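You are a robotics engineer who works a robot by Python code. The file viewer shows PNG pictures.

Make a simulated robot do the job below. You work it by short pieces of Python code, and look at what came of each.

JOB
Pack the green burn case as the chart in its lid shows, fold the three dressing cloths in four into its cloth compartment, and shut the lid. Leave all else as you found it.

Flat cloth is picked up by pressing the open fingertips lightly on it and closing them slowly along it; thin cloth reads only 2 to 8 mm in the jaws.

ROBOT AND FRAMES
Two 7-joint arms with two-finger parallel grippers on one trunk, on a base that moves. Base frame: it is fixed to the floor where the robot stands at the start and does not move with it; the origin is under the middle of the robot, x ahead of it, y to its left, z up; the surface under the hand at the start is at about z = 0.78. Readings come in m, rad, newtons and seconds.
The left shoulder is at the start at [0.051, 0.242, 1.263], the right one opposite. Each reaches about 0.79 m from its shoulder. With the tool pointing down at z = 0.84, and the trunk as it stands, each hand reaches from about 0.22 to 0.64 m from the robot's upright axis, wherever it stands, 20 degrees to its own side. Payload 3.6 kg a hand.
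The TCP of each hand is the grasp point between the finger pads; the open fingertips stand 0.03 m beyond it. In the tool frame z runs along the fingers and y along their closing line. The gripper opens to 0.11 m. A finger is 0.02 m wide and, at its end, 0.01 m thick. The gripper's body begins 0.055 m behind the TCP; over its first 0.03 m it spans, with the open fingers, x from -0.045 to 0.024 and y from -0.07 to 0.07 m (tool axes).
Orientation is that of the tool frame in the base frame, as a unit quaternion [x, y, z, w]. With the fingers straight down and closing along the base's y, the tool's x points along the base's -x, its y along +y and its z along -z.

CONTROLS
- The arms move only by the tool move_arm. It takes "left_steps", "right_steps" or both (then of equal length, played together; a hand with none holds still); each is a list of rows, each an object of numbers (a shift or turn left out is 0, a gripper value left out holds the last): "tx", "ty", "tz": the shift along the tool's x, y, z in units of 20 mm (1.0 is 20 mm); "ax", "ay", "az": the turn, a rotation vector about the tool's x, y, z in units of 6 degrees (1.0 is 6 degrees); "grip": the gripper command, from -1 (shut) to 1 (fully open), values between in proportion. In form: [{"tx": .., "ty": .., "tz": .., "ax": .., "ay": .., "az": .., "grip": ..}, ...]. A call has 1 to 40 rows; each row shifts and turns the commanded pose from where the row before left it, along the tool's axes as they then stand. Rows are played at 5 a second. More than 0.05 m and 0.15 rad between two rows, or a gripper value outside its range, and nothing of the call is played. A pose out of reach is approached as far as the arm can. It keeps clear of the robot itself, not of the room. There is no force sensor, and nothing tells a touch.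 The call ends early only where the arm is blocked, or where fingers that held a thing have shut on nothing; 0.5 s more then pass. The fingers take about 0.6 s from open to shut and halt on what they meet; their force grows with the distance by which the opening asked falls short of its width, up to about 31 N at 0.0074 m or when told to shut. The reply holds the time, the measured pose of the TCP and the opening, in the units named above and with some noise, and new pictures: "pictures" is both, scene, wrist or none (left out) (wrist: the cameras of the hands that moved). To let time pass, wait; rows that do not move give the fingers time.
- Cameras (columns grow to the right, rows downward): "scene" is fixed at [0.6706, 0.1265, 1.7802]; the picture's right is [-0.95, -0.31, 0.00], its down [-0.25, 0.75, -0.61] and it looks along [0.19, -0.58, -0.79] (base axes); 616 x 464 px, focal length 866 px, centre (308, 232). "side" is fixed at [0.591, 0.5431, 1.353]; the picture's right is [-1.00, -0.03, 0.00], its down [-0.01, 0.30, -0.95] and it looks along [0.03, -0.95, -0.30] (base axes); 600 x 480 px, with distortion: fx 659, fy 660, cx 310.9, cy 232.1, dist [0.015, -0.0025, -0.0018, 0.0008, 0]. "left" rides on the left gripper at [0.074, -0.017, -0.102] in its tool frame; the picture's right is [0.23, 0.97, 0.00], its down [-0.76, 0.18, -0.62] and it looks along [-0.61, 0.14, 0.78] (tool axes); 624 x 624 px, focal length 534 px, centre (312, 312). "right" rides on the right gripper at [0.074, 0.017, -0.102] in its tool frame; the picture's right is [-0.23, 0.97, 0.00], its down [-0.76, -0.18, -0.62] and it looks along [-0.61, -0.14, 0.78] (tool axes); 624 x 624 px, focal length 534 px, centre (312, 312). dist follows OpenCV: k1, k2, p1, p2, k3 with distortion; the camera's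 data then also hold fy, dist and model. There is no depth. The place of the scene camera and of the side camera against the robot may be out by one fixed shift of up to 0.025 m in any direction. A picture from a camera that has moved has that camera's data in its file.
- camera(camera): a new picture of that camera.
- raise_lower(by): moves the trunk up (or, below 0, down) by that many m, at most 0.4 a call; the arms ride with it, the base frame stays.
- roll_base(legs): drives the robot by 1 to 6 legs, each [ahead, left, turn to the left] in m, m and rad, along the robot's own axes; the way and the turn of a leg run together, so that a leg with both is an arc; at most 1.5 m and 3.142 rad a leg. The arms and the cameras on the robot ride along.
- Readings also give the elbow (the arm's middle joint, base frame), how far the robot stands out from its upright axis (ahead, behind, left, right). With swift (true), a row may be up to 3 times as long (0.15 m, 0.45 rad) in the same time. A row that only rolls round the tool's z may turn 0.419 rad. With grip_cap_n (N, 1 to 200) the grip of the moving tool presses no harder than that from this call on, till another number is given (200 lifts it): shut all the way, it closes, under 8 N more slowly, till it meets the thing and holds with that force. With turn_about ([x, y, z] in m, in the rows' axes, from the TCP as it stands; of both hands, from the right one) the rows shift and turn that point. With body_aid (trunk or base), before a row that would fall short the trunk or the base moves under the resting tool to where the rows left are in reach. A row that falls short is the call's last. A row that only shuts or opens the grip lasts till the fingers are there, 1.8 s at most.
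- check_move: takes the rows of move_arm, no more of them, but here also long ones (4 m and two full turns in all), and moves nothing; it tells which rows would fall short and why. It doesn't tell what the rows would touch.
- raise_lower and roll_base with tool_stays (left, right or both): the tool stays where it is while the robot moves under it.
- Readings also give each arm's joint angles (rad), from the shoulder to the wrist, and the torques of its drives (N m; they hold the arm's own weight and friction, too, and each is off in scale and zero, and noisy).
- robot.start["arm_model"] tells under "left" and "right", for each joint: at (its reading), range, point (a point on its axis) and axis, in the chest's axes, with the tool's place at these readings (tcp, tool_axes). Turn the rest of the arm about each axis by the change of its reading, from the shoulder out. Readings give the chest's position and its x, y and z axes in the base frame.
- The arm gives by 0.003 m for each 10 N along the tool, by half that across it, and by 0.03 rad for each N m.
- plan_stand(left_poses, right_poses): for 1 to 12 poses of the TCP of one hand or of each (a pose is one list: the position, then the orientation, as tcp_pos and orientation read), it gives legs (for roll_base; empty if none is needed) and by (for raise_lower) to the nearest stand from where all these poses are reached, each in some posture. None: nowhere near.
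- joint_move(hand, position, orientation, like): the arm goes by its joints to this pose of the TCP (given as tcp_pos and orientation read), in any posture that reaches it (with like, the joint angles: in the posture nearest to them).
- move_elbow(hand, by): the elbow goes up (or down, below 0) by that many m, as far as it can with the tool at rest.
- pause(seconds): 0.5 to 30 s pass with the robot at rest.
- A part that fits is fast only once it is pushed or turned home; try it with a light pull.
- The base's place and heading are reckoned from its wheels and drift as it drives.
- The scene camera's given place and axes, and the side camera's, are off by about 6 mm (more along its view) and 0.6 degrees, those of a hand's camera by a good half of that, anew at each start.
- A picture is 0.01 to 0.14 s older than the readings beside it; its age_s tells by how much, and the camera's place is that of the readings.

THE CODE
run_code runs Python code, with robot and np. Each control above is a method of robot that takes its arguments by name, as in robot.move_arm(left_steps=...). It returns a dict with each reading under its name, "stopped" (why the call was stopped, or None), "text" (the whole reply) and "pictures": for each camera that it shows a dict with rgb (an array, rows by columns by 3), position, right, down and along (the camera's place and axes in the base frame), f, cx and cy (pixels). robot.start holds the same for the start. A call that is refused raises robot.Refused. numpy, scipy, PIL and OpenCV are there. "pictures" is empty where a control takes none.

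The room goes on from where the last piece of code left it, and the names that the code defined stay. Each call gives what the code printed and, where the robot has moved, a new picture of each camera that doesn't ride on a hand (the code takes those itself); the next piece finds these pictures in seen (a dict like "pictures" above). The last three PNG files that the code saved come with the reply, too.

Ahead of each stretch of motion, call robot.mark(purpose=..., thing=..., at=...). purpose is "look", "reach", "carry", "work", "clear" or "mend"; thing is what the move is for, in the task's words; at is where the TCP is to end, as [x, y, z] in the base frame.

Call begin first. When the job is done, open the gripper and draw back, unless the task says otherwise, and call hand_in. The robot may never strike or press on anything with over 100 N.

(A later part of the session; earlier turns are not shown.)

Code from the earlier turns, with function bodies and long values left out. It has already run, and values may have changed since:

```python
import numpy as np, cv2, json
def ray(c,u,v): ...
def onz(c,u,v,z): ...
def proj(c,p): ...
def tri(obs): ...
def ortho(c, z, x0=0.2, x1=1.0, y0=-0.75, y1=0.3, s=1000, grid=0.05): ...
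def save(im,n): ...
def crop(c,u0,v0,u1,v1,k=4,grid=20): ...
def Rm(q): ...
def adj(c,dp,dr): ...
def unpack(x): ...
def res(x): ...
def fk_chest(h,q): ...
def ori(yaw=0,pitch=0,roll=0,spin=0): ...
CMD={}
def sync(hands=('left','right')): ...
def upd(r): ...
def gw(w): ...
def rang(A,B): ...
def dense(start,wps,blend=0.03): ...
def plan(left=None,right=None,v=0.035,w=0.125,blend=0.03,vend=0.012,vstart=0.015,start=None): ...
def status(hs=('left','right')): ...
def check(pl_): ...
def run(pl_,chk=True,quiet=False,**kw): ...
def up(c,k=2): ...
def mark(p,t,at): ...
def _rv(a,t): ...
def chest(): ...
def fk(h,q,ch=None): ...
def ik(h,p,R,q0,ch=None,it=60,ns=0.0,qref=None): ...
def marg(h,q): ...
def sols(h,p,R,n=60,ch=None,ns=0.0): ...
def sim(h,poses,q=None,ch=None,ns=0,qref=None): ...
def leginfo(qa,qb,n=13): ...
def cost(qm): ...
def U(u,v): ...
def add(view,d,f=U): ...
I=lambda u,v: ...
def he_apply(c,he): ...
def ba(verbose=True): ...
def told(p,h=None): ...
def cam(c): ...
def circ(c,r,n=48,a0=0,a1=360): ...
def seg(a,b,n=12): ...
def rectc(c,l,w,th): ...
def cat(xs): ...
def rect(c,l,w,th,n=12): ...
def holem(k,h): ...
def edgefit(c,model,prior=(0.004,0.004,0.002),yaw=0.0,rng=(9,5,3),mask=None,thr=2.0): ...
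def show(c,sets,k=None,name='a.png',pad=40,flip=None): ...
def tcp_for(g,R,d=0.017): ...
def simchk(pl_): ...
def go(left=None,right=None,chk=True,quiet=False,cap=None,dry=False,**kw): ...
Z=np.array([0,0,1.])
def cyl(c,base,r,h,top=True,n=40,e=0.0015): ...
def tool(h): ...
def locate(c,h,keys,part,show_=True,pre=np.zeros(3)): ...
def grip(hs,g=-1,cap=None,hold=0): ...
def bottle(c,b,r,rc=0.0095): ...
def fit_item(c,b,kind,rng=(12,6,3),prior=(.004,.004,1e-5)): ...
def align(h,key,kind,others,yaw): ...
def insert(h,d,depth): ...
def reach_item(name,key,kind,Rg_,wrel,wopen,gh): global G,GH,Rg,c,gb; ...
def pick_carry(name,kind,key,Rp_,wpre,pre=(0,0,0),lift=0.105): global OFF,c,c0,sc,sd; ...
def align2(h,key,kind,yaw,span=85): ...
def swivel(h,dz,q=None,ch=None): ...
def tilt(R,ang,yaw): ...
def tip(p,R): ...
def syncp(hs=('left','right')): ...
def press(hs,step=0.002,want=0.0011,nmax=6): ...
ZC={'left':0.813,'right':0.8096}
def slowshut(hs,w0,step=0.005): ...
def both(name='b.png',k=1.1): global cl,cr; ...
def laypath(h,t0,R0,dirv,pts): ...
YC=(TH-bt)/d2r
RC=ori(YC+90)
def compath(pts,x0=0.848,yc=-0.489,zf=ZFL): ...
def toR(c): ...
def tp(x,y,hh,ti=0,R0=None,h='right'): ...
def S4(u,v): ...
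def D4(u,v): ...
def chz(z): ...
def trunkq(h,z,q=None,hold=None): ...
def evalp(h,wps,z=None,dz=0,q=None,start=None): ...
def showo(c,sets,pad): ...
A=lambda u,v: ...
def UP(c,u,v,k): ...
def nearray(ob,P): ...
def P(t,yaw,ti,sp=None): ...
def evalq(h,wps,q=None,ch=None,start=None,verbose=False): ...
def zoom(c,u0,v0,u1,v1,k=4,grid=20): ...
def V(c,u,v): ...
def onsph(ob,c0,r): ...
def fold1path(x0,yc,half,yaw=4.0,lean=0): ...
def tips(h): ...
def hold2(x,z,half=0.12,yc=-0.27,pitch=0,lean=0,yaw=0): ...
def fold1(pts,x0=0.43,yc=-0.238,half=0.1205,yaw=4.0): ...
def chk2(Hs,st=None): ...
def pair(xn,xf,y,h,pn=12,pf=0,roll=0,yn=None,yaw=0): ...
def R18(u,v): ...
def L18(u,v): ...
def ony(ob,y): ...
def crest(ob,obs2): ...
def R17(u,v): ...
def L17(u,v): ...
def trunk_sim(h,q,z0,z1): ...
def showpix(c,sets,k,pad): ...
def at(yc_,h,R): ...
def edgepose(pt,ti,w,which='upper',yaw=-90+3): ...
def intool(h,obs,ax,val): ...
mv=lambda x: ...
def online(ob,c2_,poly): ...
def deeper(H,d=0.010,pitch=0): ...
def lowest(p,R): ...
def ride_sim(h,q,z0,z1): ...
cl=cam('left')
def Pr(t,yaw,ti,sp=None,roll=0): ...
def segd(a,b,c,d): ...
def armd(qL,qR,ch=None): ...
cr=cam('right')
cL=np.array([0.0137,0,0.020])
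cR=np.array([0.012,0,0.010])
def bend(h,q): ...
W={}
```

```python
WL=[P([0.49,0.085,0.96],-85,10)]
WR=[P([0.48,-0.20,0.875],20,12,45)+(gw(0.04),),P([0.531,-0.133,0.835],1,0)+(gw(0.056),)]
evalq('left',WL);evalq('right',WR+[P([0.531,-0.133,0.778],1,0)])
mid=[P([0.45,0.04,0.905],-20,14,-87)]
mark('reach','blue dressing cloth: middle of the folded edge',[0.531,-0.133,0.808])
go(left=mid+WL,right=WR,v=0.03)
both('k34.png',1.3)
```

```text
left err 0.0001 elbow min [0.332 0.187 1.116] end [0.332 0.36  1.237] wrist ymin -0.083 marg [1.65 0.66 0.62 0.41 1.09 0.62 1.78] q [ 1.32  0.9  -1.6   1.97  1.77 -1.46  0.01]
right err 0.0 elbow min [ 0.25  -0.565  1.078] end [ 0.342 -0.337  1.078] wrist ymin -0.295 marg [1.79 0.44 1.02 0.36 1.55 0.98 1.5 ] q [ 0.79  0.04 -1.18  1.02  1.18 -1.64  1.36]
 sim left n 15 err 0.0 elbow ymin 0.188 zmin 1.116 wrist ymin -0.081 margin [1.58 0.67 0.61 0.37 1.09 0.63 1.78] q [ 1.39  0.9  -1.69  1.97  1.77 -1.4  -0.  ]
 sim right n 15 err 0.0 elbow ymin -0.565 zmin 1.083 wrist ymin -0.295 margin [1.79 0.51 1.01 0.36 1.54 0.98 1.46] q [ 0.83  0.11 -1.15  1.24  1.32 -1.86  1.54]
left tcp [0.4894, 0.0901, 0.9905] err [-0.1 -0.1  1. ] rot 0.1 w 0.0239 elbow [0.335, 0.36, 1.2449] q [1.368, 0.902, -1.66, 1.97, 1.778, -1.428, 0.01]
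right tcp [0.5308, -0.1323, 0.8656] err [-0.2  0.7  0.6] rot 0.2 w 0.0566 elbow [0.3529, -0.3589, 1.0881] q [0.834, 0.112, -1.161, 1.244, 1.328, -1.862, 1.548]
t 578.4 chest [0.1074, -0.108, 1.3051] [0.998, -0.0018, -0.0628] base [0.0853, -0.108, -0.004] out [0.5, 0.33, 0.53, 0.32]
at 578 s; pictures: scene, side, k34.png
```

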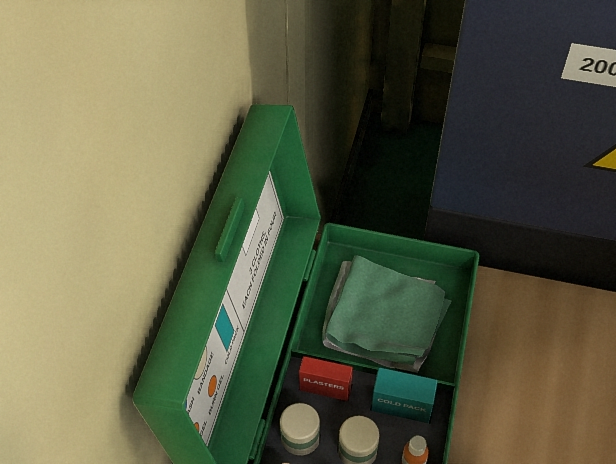

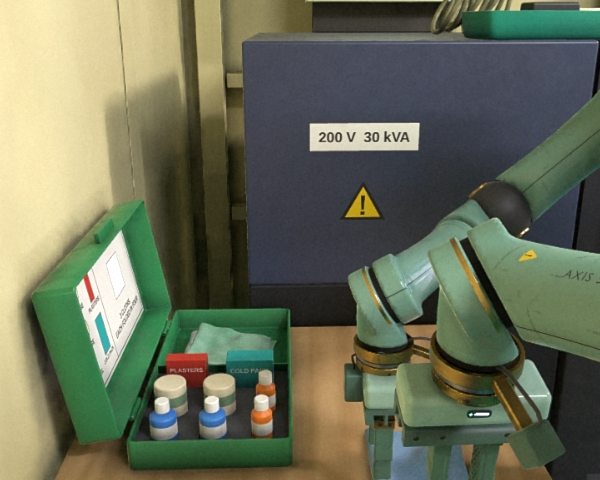

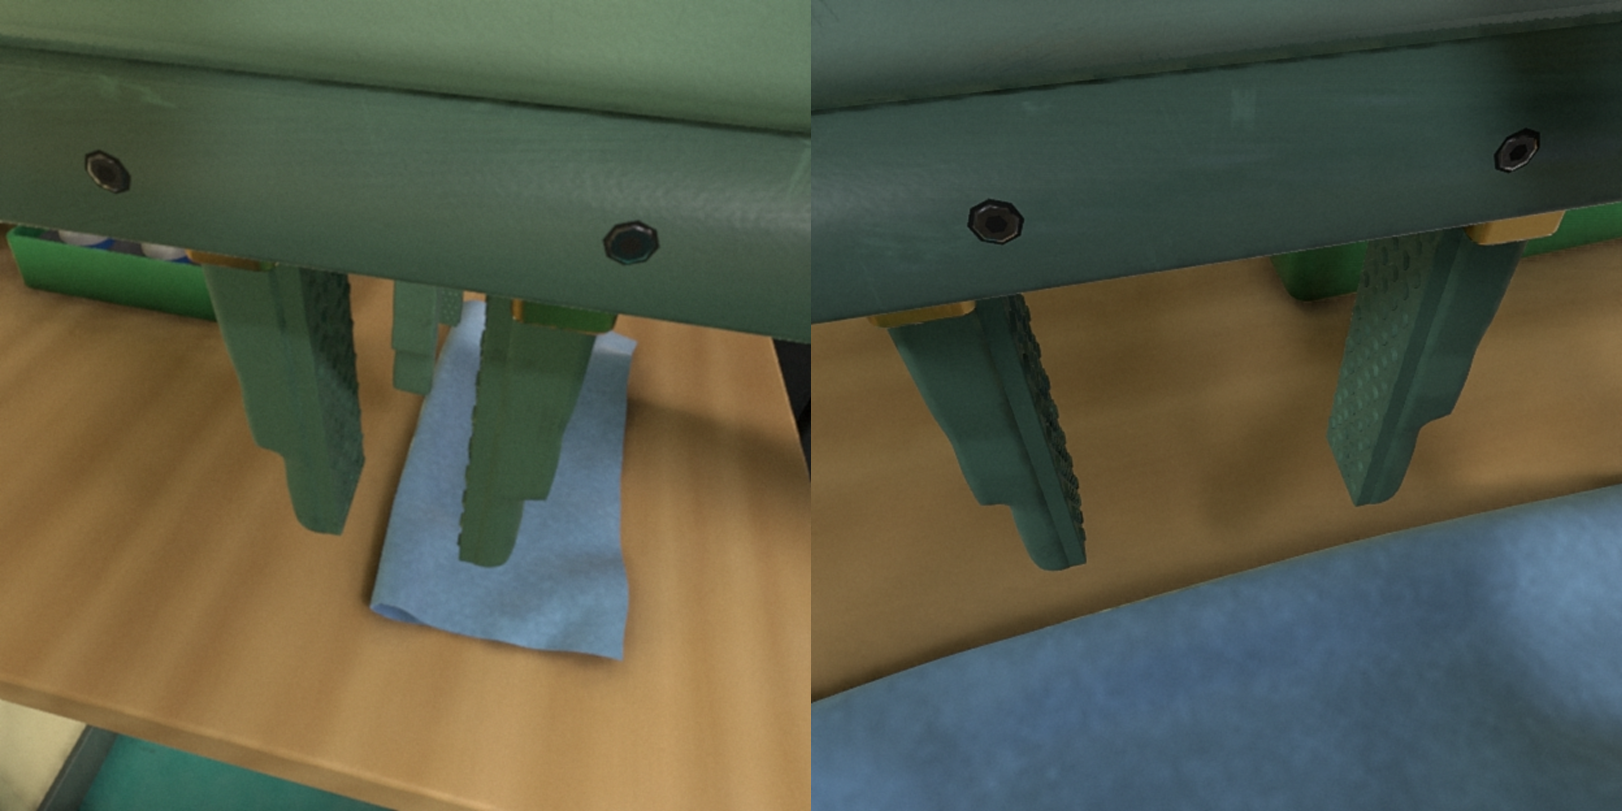

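```python
for uv in((2,540),(160,488),(312,450),(460,408),(620,372)): print(uv,onz(*V(cr,*uv),0.786).round(4))
for n,uv,z_ in(('topL',(479,508),0.792),('foldL',(286,466),0.790),('topR',(489,264),0.795)): print(n,onz(*V(cl,*uv),z_).round(3))
```

```text
(2, 540) [ 0.5233 -0.0295  0.786 ]
(160, 488) [ 0.5297 -0.0797  0.786 ]
(312, 450) [ 0.5323 -0.1333  0.786 ]
(460, 408) [ 0.5369 -0.1913  0.786 ]
(620, 372) [ 0.5386 -0.2593  0.786 ]
topL [0.409 0.001 0.792]
foldL [0.524 0.01  0.79 ]
topR [ 0.421 -0.238  0.795]
at 578 s; pictures: none, as the robot has not moved
```

```python
R_=ori(2.5);p_=np.array([0.521,-0.1328,ZC['right']+0.002])
mark('reach','blue dressing cloth: middle of the folded edge',p_)
go(right=[(p_+0.025*Z,R_),(p_,R_)],v=0.018,vend=0.006,quiet=True)
press(['right'],want=0.0011)
mark('work','blue dressing cloth: second fold',p_+0.055*Z)
slowshut(['right'],0.056,0.006)
both('k35.png',1.1)
```

```text
sim right n 4 err 0.0 elbow ymin -0.357 zmin 1.075 wrist ymin -0.133 margin [1.93 0.48 1.37 1.06 1.57 1.05 1.49] q [ 0.78  0.07 -1.2   1.1   1.2  -1.67  1.39]
  z {'right': (0.8122, np.float64(0.6), 14.66)}
  z {'right': (0.8115, np.float64(0.9), 14.98)}
  z {'right': (0.8101, np.float64(0.5), 14.47)}
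  z {'right': (0.8096, np.float64(2.0), 13.96)}
shut [0.003] None 584.7
at 585 s; pictures: scene, side, k35.png
```

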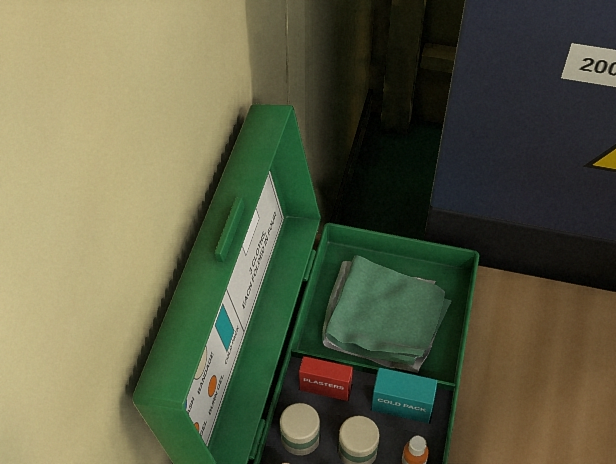

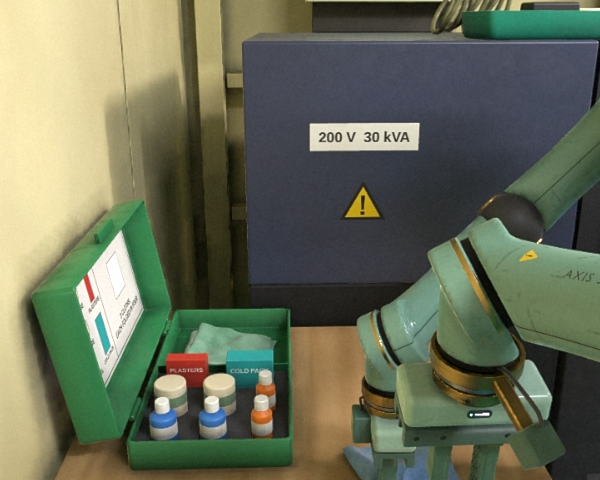

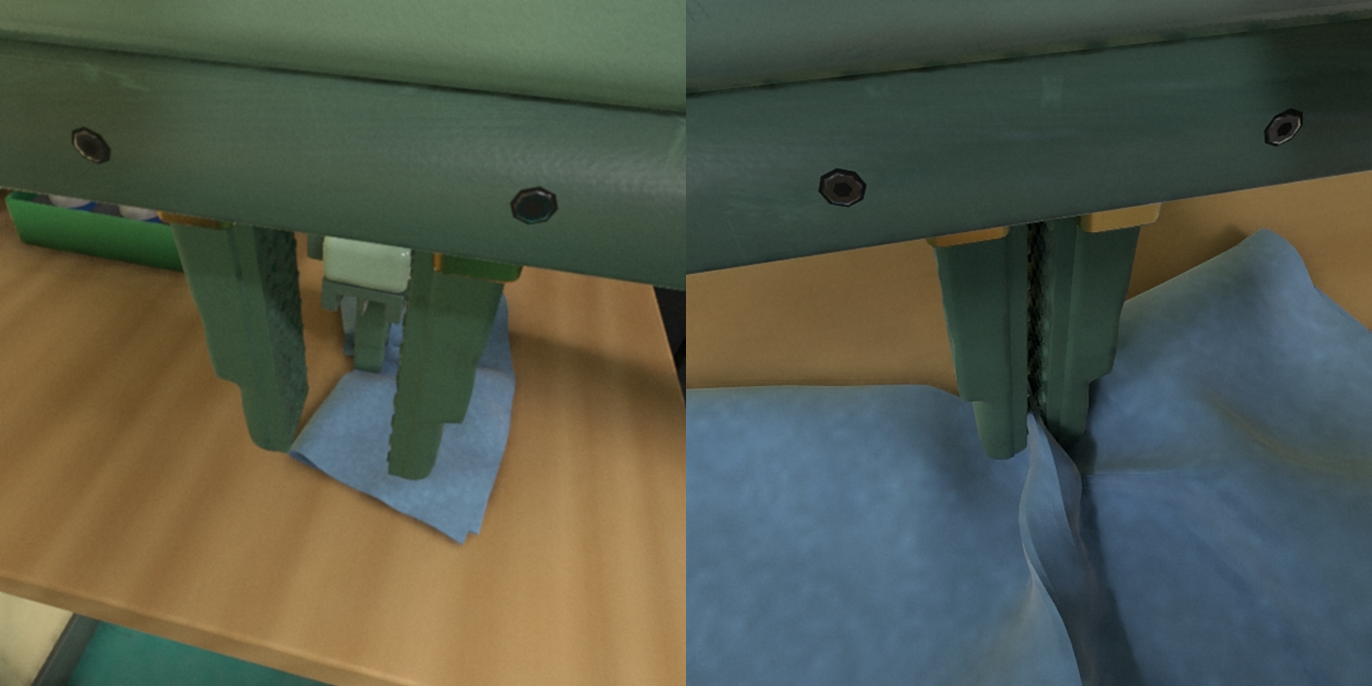

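```python
go(right=[(p_+0.053*Z,R_)],v=0.012)
both('k36.png',1.3)
```

```text
sim right n 5 err 0.0002 elbow ymin -0.363 zmin 1.075 wrist ymin -0.133 margin [1.93 0.48 1.38 1.09 1.54 0.99 1.45] q [ 0.81  0.13 -1.16  1.29  1.32 -1.88  1.55]
right tcp [0.5208, -0.1326, 0.8653] err [-0.2  0.2  0.7] rot 0.3 w 0.003 elbow [0.3479, -0.363, 1.0831] q [0.81, 0.126, -1.157, 1.293, 1.325, -1.892, 1.56]
t 586.1 chest [0.1074, -0.108, 1.305] [0.998, -0.0018, -0.0628] base [0.0853, -0.108, -0.004] out [0.49, 0.33, 0.53, 0.33]
at 586 s; pictures: scene, side, k36.png
```

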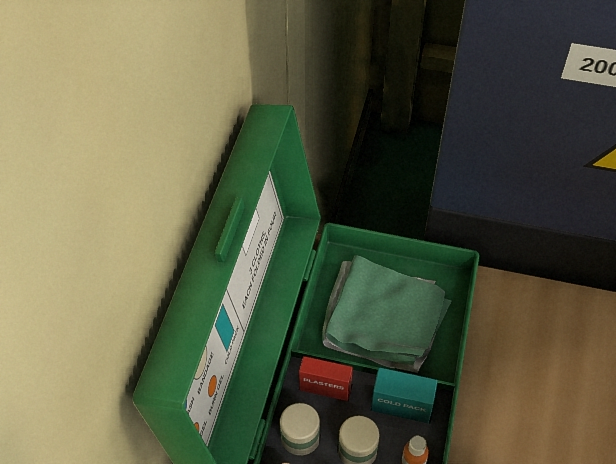

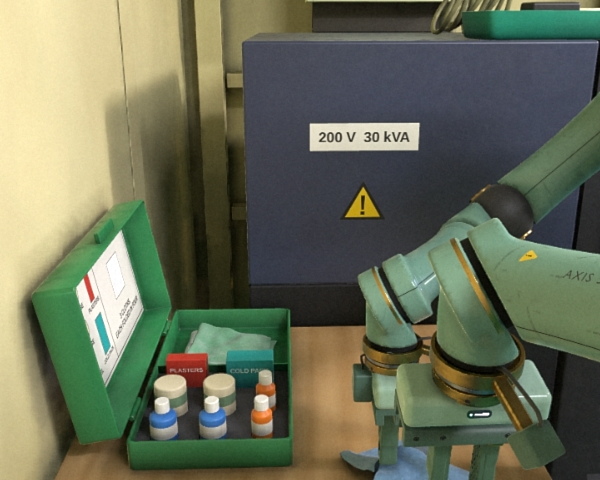

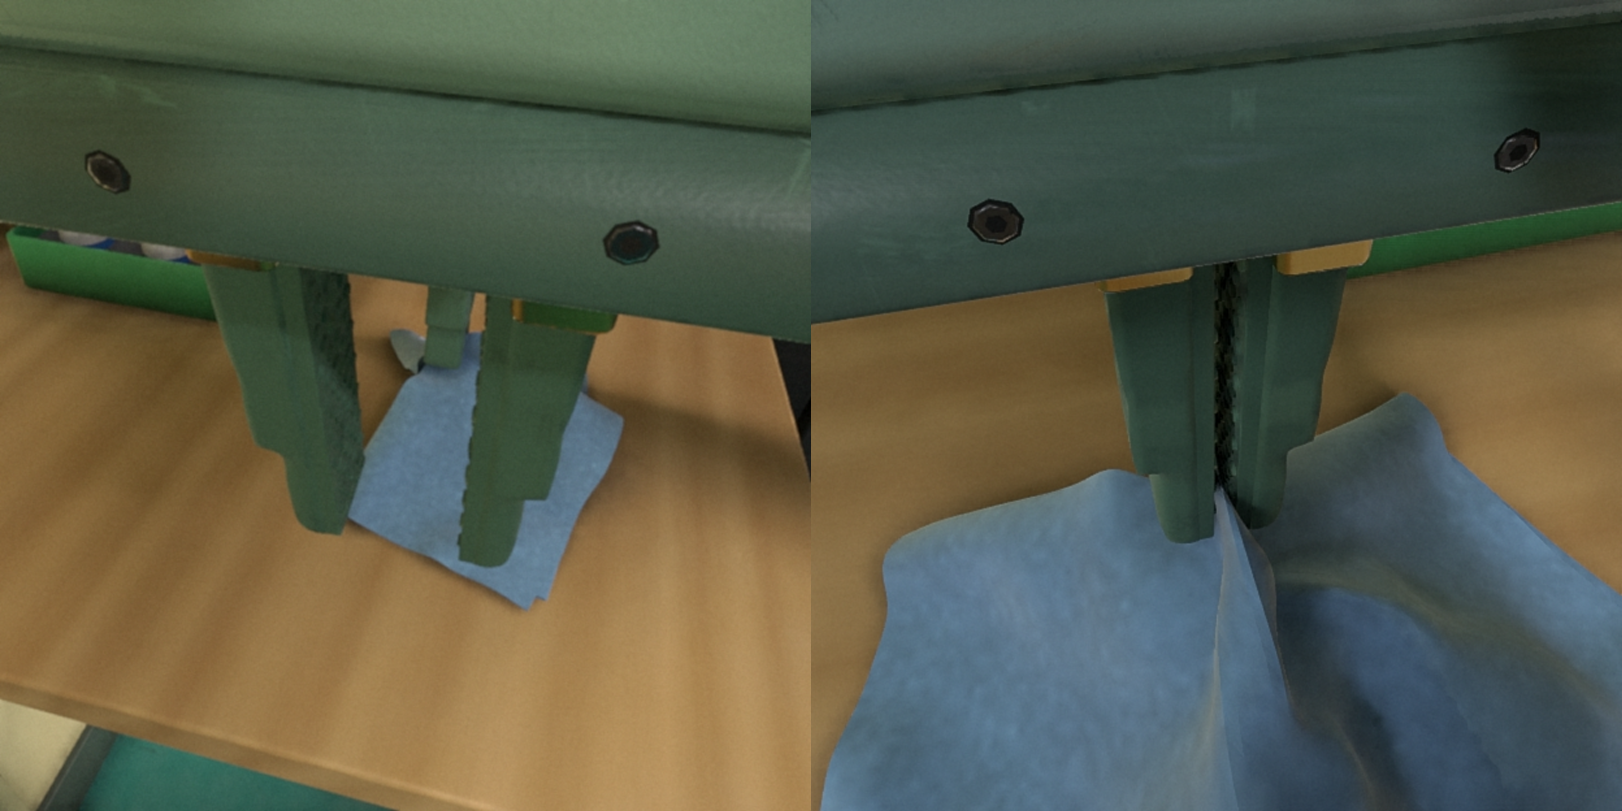

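```python
mark('reach','blue dressing cloth: middle of the ridge',[0.476,-0.134,0.897])
R2=tilt(ori(2),12,2)
go(right=[(p_+0.056*Z,R_,gw(0.056)),(tip([0.483,-0.134,0.868],R2),R2,gw(0.056))],v=0.018)
both('k37.png',1.3)
```

```text
sim right n 5 err 0.0 elbow ymin -0.402 zmin 1.068 wrist ymin -0.136 margin [1.88 0.53 1.33 0.8  1.54 0.88 1.16] q [ 0.73  0.25 -1.23  1.71  1.17 -1.98  1.84]
right tcp [0.4765, -0.1339, 0.8978] err [-0.3  0.3  0.5] rot 0.3 w 0.0555 elbow [0.328, -0.403, 1.07] q [0.745, 0.257, -1.243, 1.714, 1.189, -1.986, 1.857]
t 587.7 chest [0.1073, -0.1079, 1.3048] [0.998, -0.0018, -0.0628] base [0.0853, -0.108, -0.004] out [0.46, 0.33, 0.53, 0.36]
at 588 s; pictures: scene, side, k37.png
```

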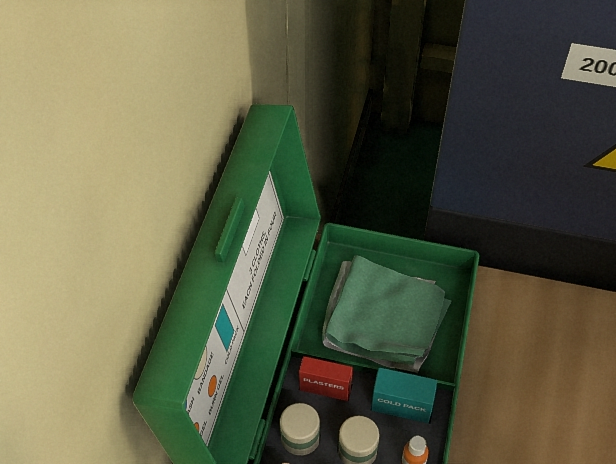

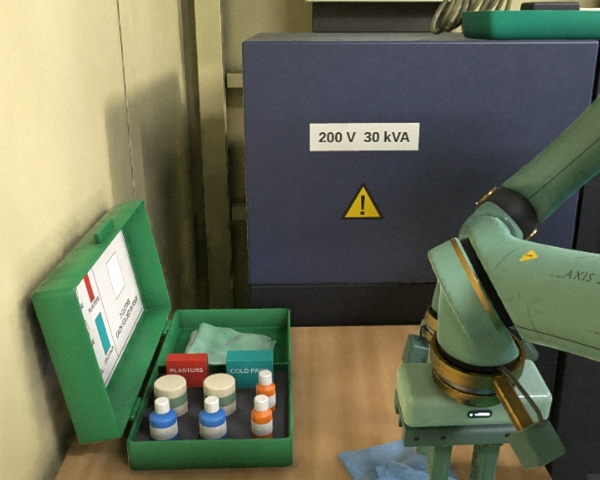

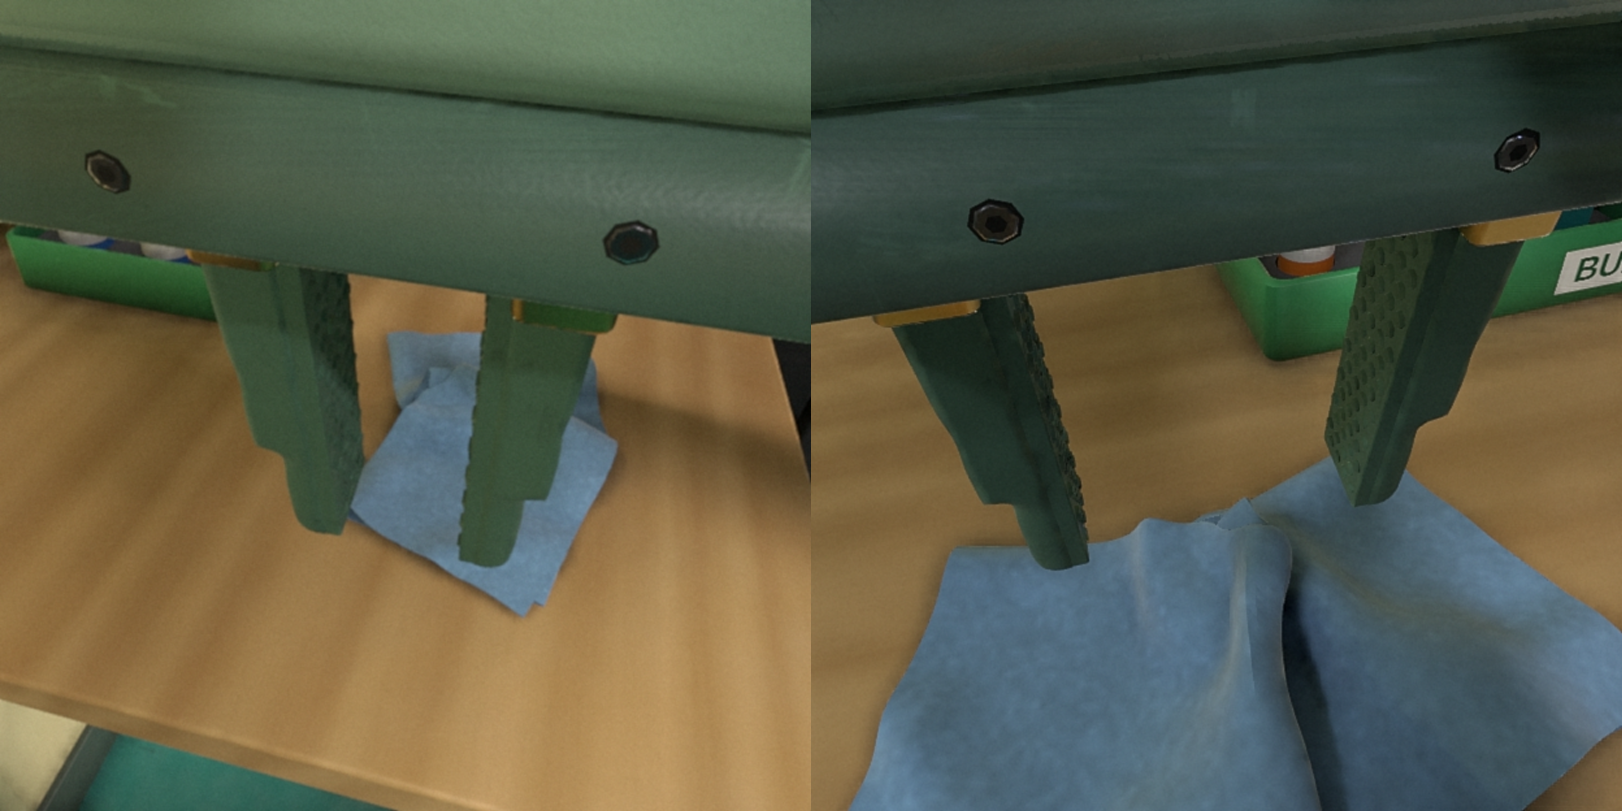

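```python
save(ortho(cr,0.788,0.38,0.62,-0.30,0.04,3400,0.02),'k38.png')
save(zoom(cr,200,340,480,624,4,20),'k39.png')
save(zoom(cl,260,230,500,490,4,20),'k40.png')
```

```text
at 588 s; pictures: k38.png, k39.png, k40.png
```

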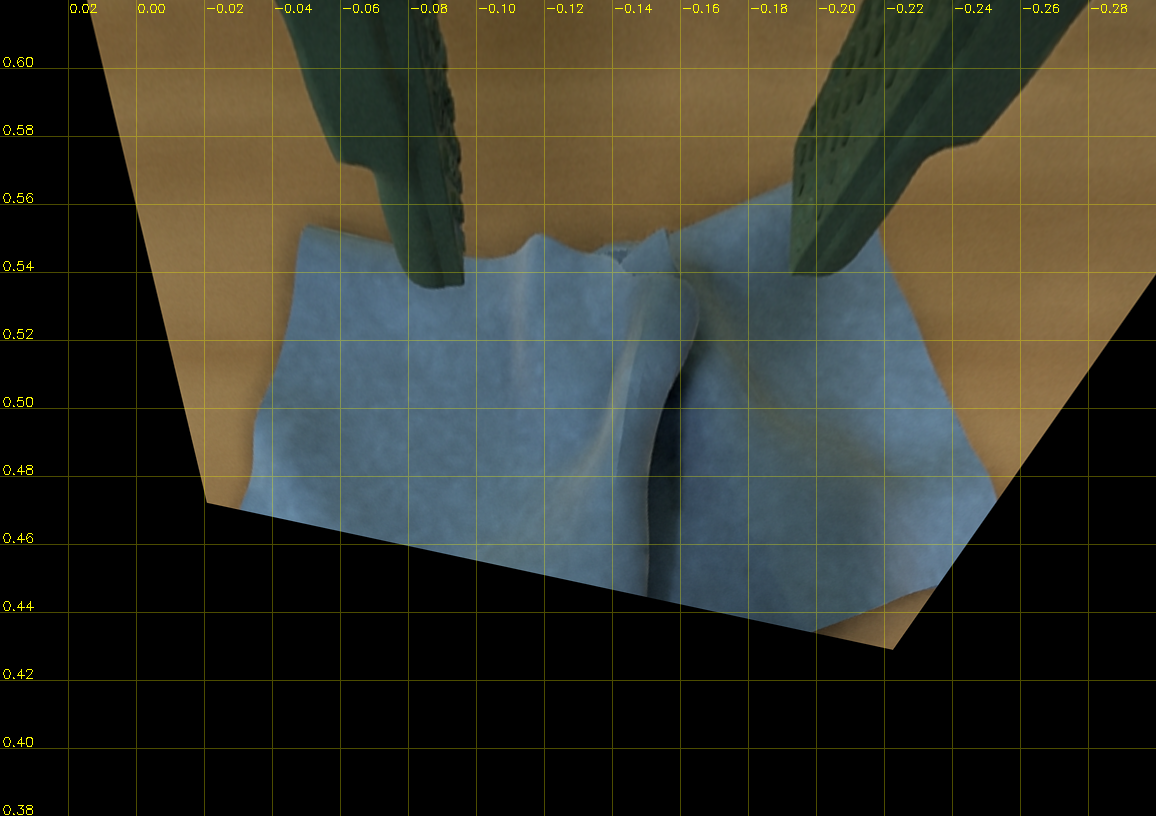

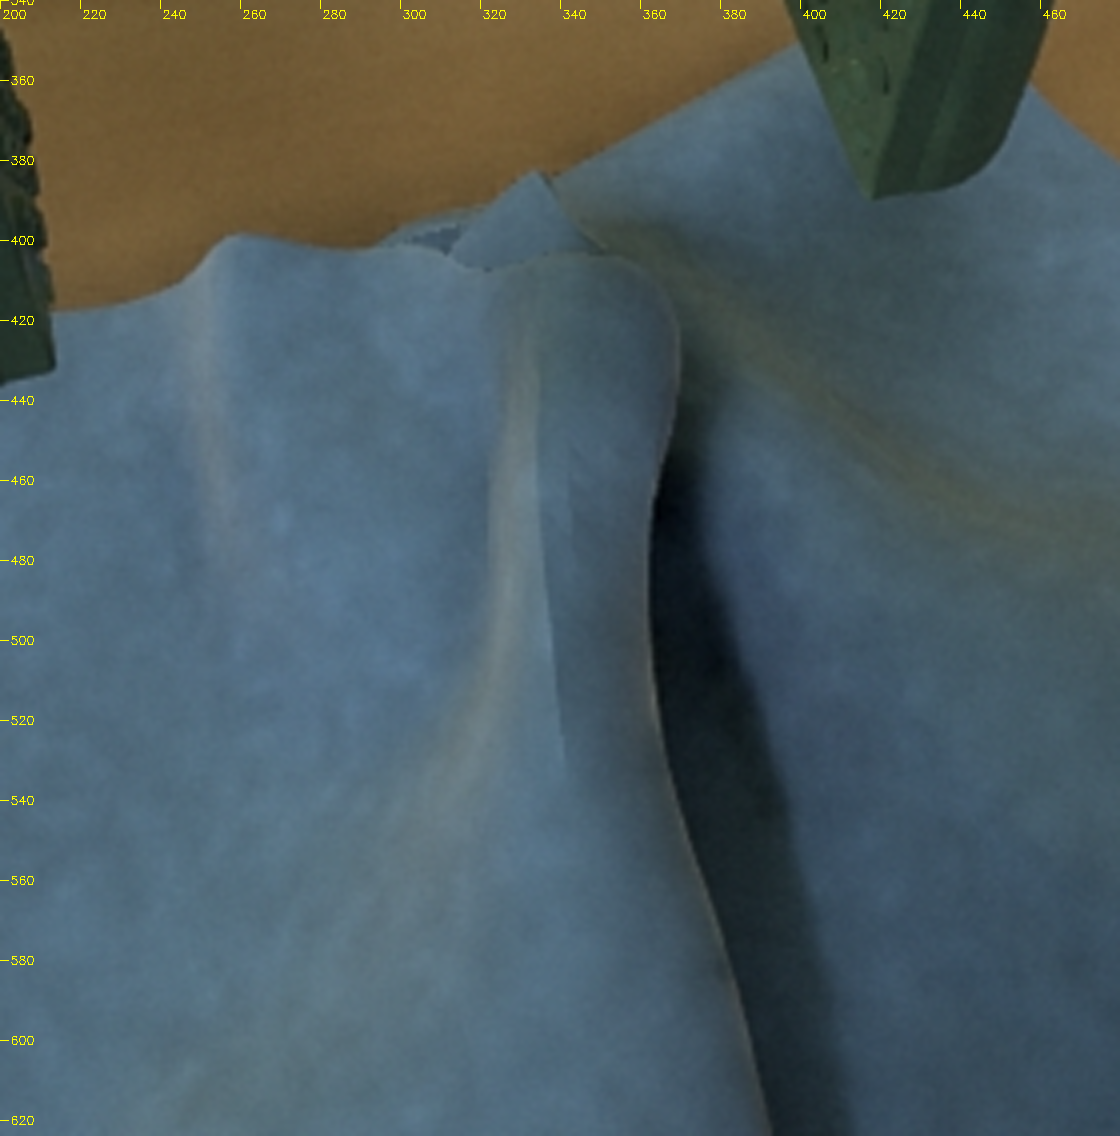

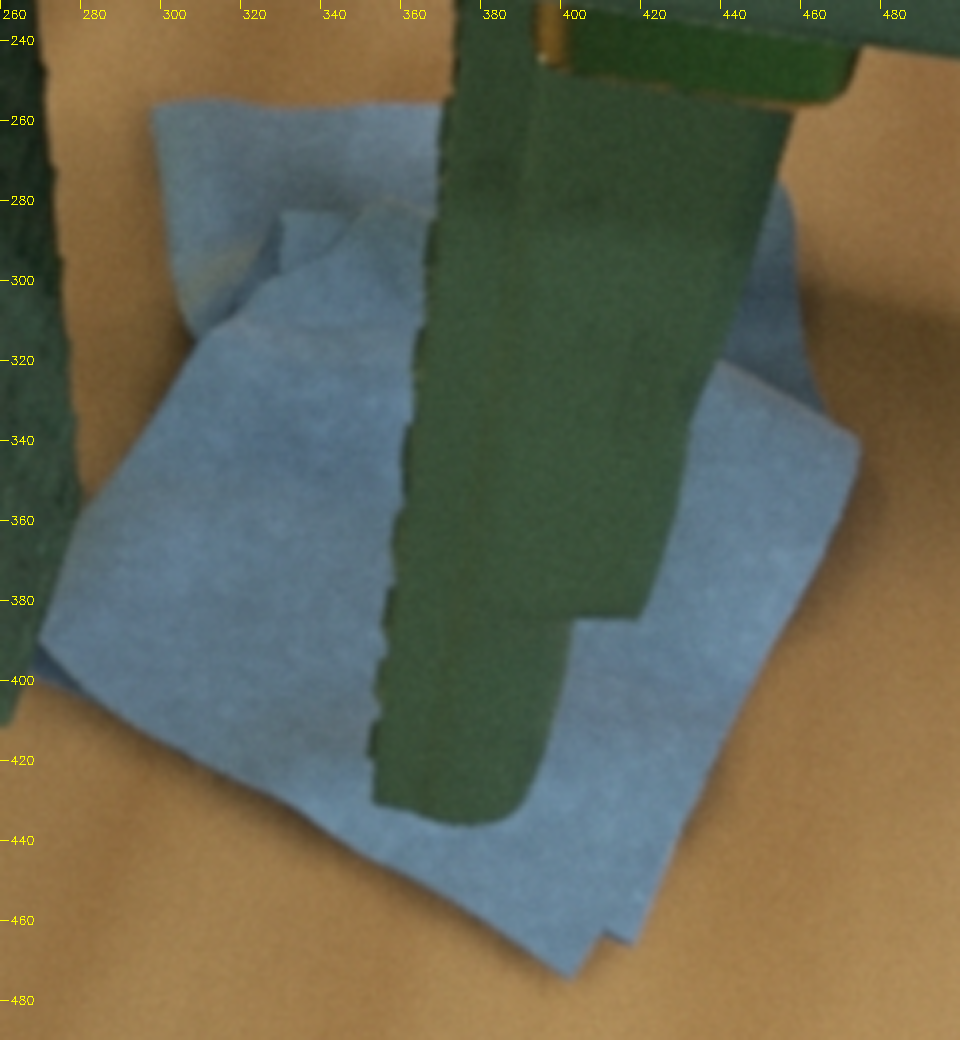

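```python
print(tri([V(cr,333,383),V(cl,330,283)]))
print(crest(V(cl,355,280),[V(cr,350,405),V(cr,369,425),V(cr,362,480)]))
print(crest(V(cl,440,320),[V(cr,362,480),V(cr,366,540),V(cr,392,620),V(cr,430,720)]))
for y in(-0.135,-0.145,-0.155):print(ony(V(cl,475,340),y).round(3),ony(V(cl,440,320),y).round(3))
for n,uv in(('topL',(402,475)),('lowL',(418,466)),('foldL',(270,391)),('foldR',(298,256))): print(n,onz(*V(cl,*uv),0.79).round(3))
```

```text
(array([ 0.5436, -0.1533,  0.801 ]), [0.002, 0.002])
(array([ 0.5237, -0.1561,  0.8077]), 0.0019)
(array([ 0.4523, -0.1488,  0.7946]), 0.0001)
[ 0.424 -0.135  0.795] [ 0.453 -0.135  0.807]
[ 0.423 -0.145  0.786] [ 0.453 -0.145  0.798]
[ 0.422 -0.155  0.777] [ 0.452 -0.155  0.789]
topL [ 0.455 -0.007  0.79 ]
lowL [ 0.447 -0.016  0.79 ]
foldL [ 0.554 -0.041  0.79 ]
foldR [ 0.587 -0.196  0.79 ]
at 588 s; pictures: none, as the robot has not moved
```

```python
pl=[V(cr,108,422),V(cr,92,485),V(cr,55,555),V(cr,46,585),V(cr,33,623),V(cr,10,690)]
for uv in((270,391),(300,415),(330,432),(360,450)): print(uv,crest(V(cl,*uv),pl))
pr=[V(cr,440,345),V(cr,458,362),V(cr,623,485)]
for uv in((298,256),(330,257),(365,256)): print(uv,crest(V(cl,*uv),pr))
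```

```text
(270, 391) (array([ 0.5561, -0.0465,  0.7827]), 0.0002)
(300, 415) (array([ 0.5317, -0.0401,  0.7744]), 0.0002)
(330, 432) (array([ 0.5073, -0.0322,  0.7757]), 0.0002)
(360, 450) (array([ 0.4849, -0.0266,  0.7736]), 0.0)
(298, 256) (array([ 0.5966, -0.2303,  0.7604]), 0.0034)
(330, 257) (array([ 0.564 , -0.2246,  0.7752]), 0.0)
(365, 256) (array([ 0.5329, -0.2381,  0.7753]), 0.0002)
at 588 s; pictures: none, as the robot has not moved
```

```python
R3=tilt(ori(4),8,4);t3=np.array([0.484,-0.1415,0.7845])
mark('reach','blue dressing cloth: middle of the ridge',tip(t3,R3))
go(right=[(tip(t3+[0,0,0.035],R3),R3),(tip(t3,R3),R3)],v=0.02,vend=0.008,quiet=True)
mark('work','blue dressing cloth: second fold',tip(t3,R3)+0.075*Z)
slowshut(['right'],0.056,0.008)
both('k41.png',1.3)
```

```text
sim right n 5 err 0.0 elbow ymin -0.403 zmin 1.057 wrist ymin -0.144 margin [1.84 0.62 1.28 0.85 1.7  0.94 1.21] q [ 0.69  0.22 -1.28  1.44  1.04 -1.67  1.57]
shut [0.0027] None 592.0
at 592 s; pictures: scene, side, k41.png
```

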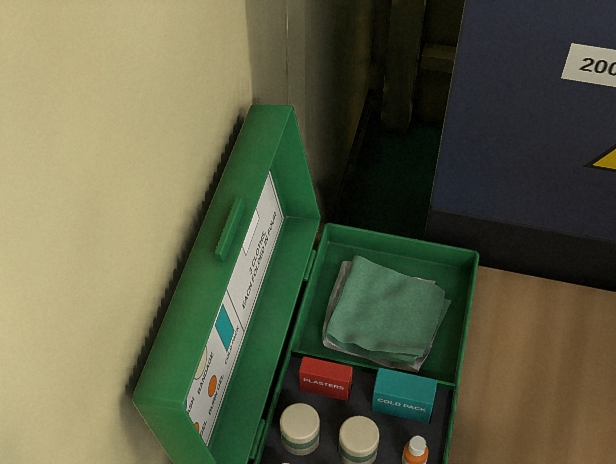

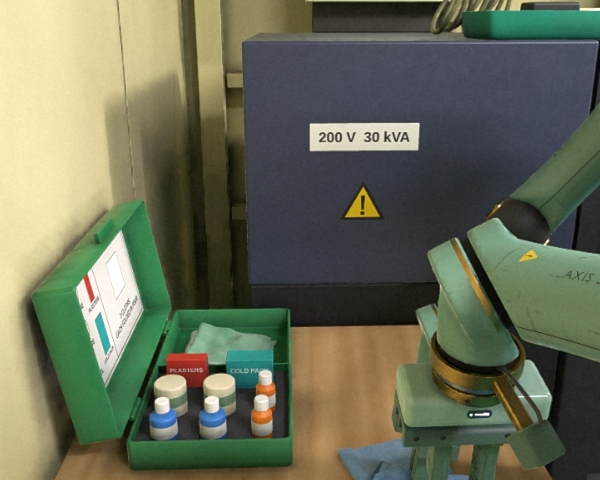

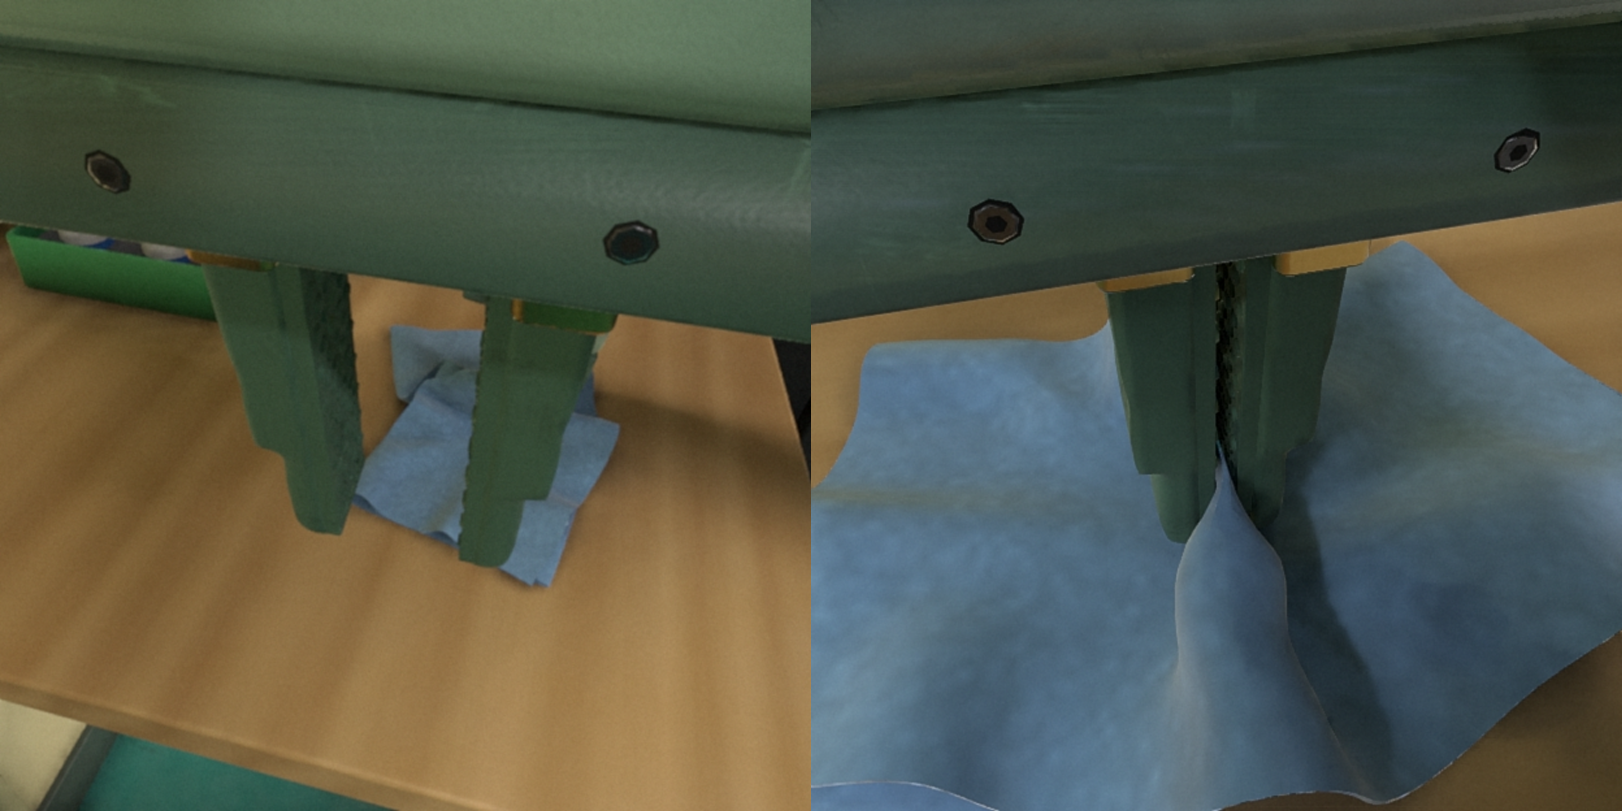

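```python
go(right=[(tip(t3+[0,0,0.07],R3),R3),P([0.49,-0.145,0.915],4,0)],left=[CMD['left'][:2]+[gw(0.07)],P([0.485,0.085,0.94],-85,22)+(gw(0.10),)] if False else None,v=0.018)
both('k42.png',1.3)
```

```text
sim right n 8 err 0.0 elbow ymin -0.404 zmin 1.058 wrist ymin -0.145 margin [1.84 0.63 1.3  0.86 1.25 0.67 1.13] q [ 0.88  0.25 -1.16  1.65  1.62 -2.19  1.88]
right tcp [0.4896, -0.1446, 0.9455] err [-0.4  0.4  0.5] rot 0.2 w 0.0027 elbow [0.362, -0.4029, 1.104] q [0.894, 0.255, -1.185, 1.656, 1.621, -2.175, 1.883]
t 594.0 chest [0.1076, -0.108, 1.3044] [0.998, -0.0018, -0.063] base [0.0853, -0.108, -0.004] out [0.46, 0.33, 0.53, 0.36]
at 595 s; pictures: scene, side, k42.png
```

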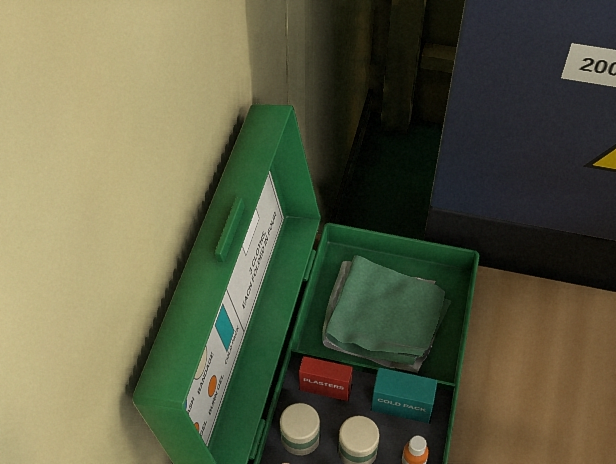

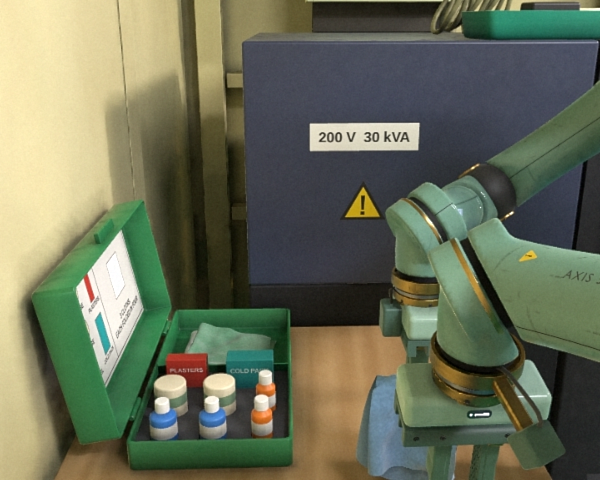

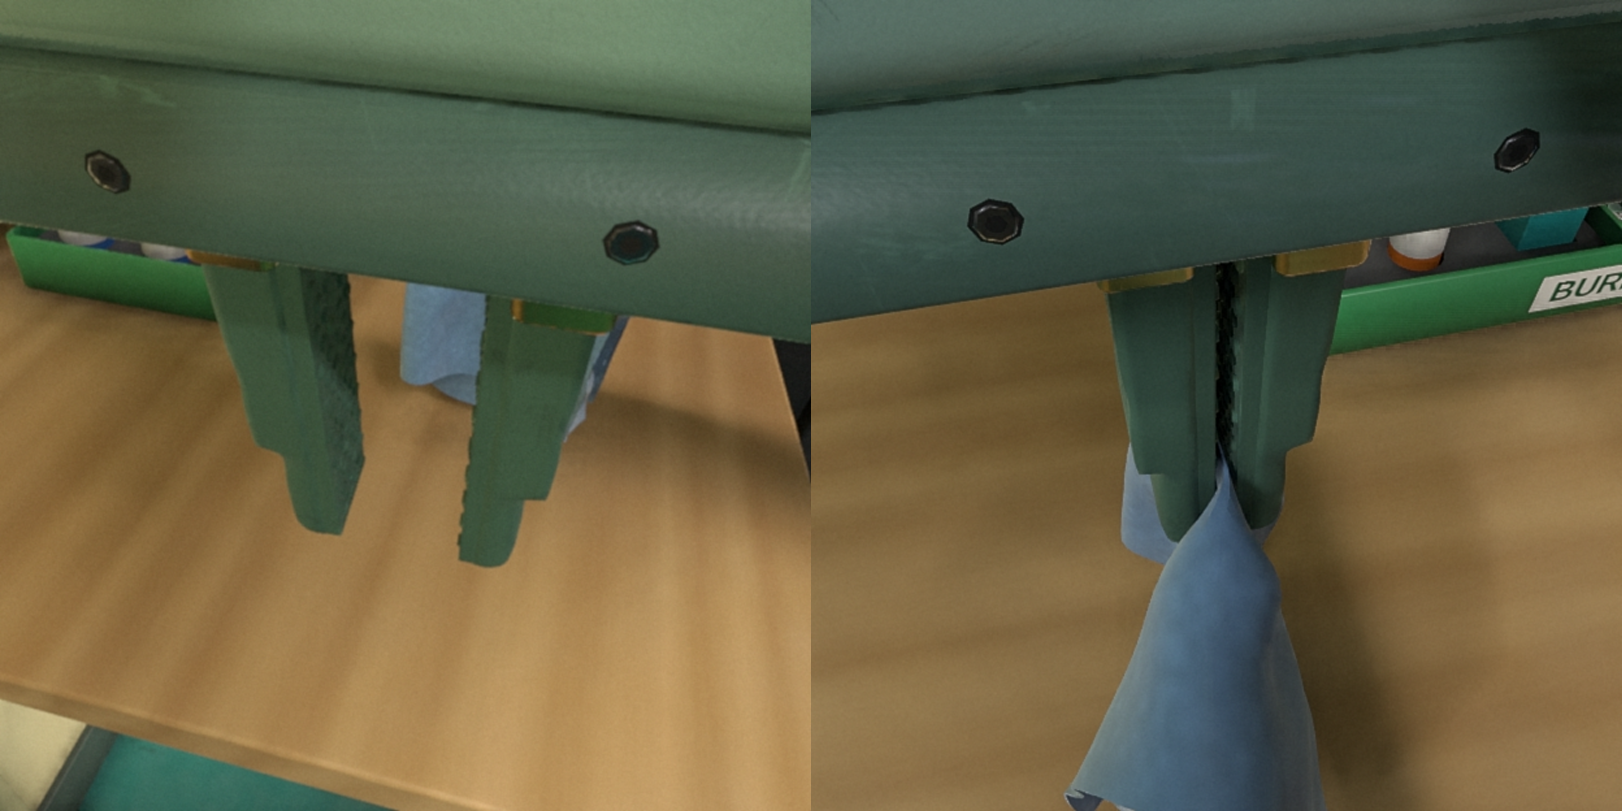

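```python
W_=[P([0.565,-0.28,0.935],70,0)]
evalq('right',W_)
mark('carry','blue dressing cloth',tp(0.79,-0.489,0.04,14)[0])
go(right=W_,v=0.025,w=0.11)
cd=cam('side');cs=cam('scene');cr=cam('right')
save(crop(cd,290,290,410,450,6,10),'k43.png');save(up(cr,1.3),'k44.png')
```

```text
right err 0.0 elbow min [ 0.351 -0.472  1.105] end [ 0.351 -0.472  1.123] wrist ymin -0.28 marg [2.05 0.68 1.4  0.86 1.19 0.69 1.26] q [ 0.9   0.48 -0.95  1.56  1.68 -2.17  0.35]
 sim right n 11 err 0.0 elbow ymin -0.472 zmin 1.105 wrist ymin -0.28 margin [2.05 0.68 1.4  0.86 1.19 0.69 1.25] q [ 0.9   0.48 -0.95  1.56  1.68 -2.17  0.35]
right tcp [0.5648, -0.2797, 0.9653] err [-0.2  0.3  0.3] rot 0.4 w 0.0027 elbow [0.352, -0.473, 1.1249] q [0.904, 0.48, -0.96, 1.559, 1.684, -2.166, 0.356]
t 597.6 chest [0.1076, -0.108, 1.3047] [0.998, -0.0018, -0.0629] base [0.0853, -0.108, -0.004] out [0.54, 0.33, 0.53, 0.44]
at 598 s; pictures: scene, side, k43.png, k44.png
```

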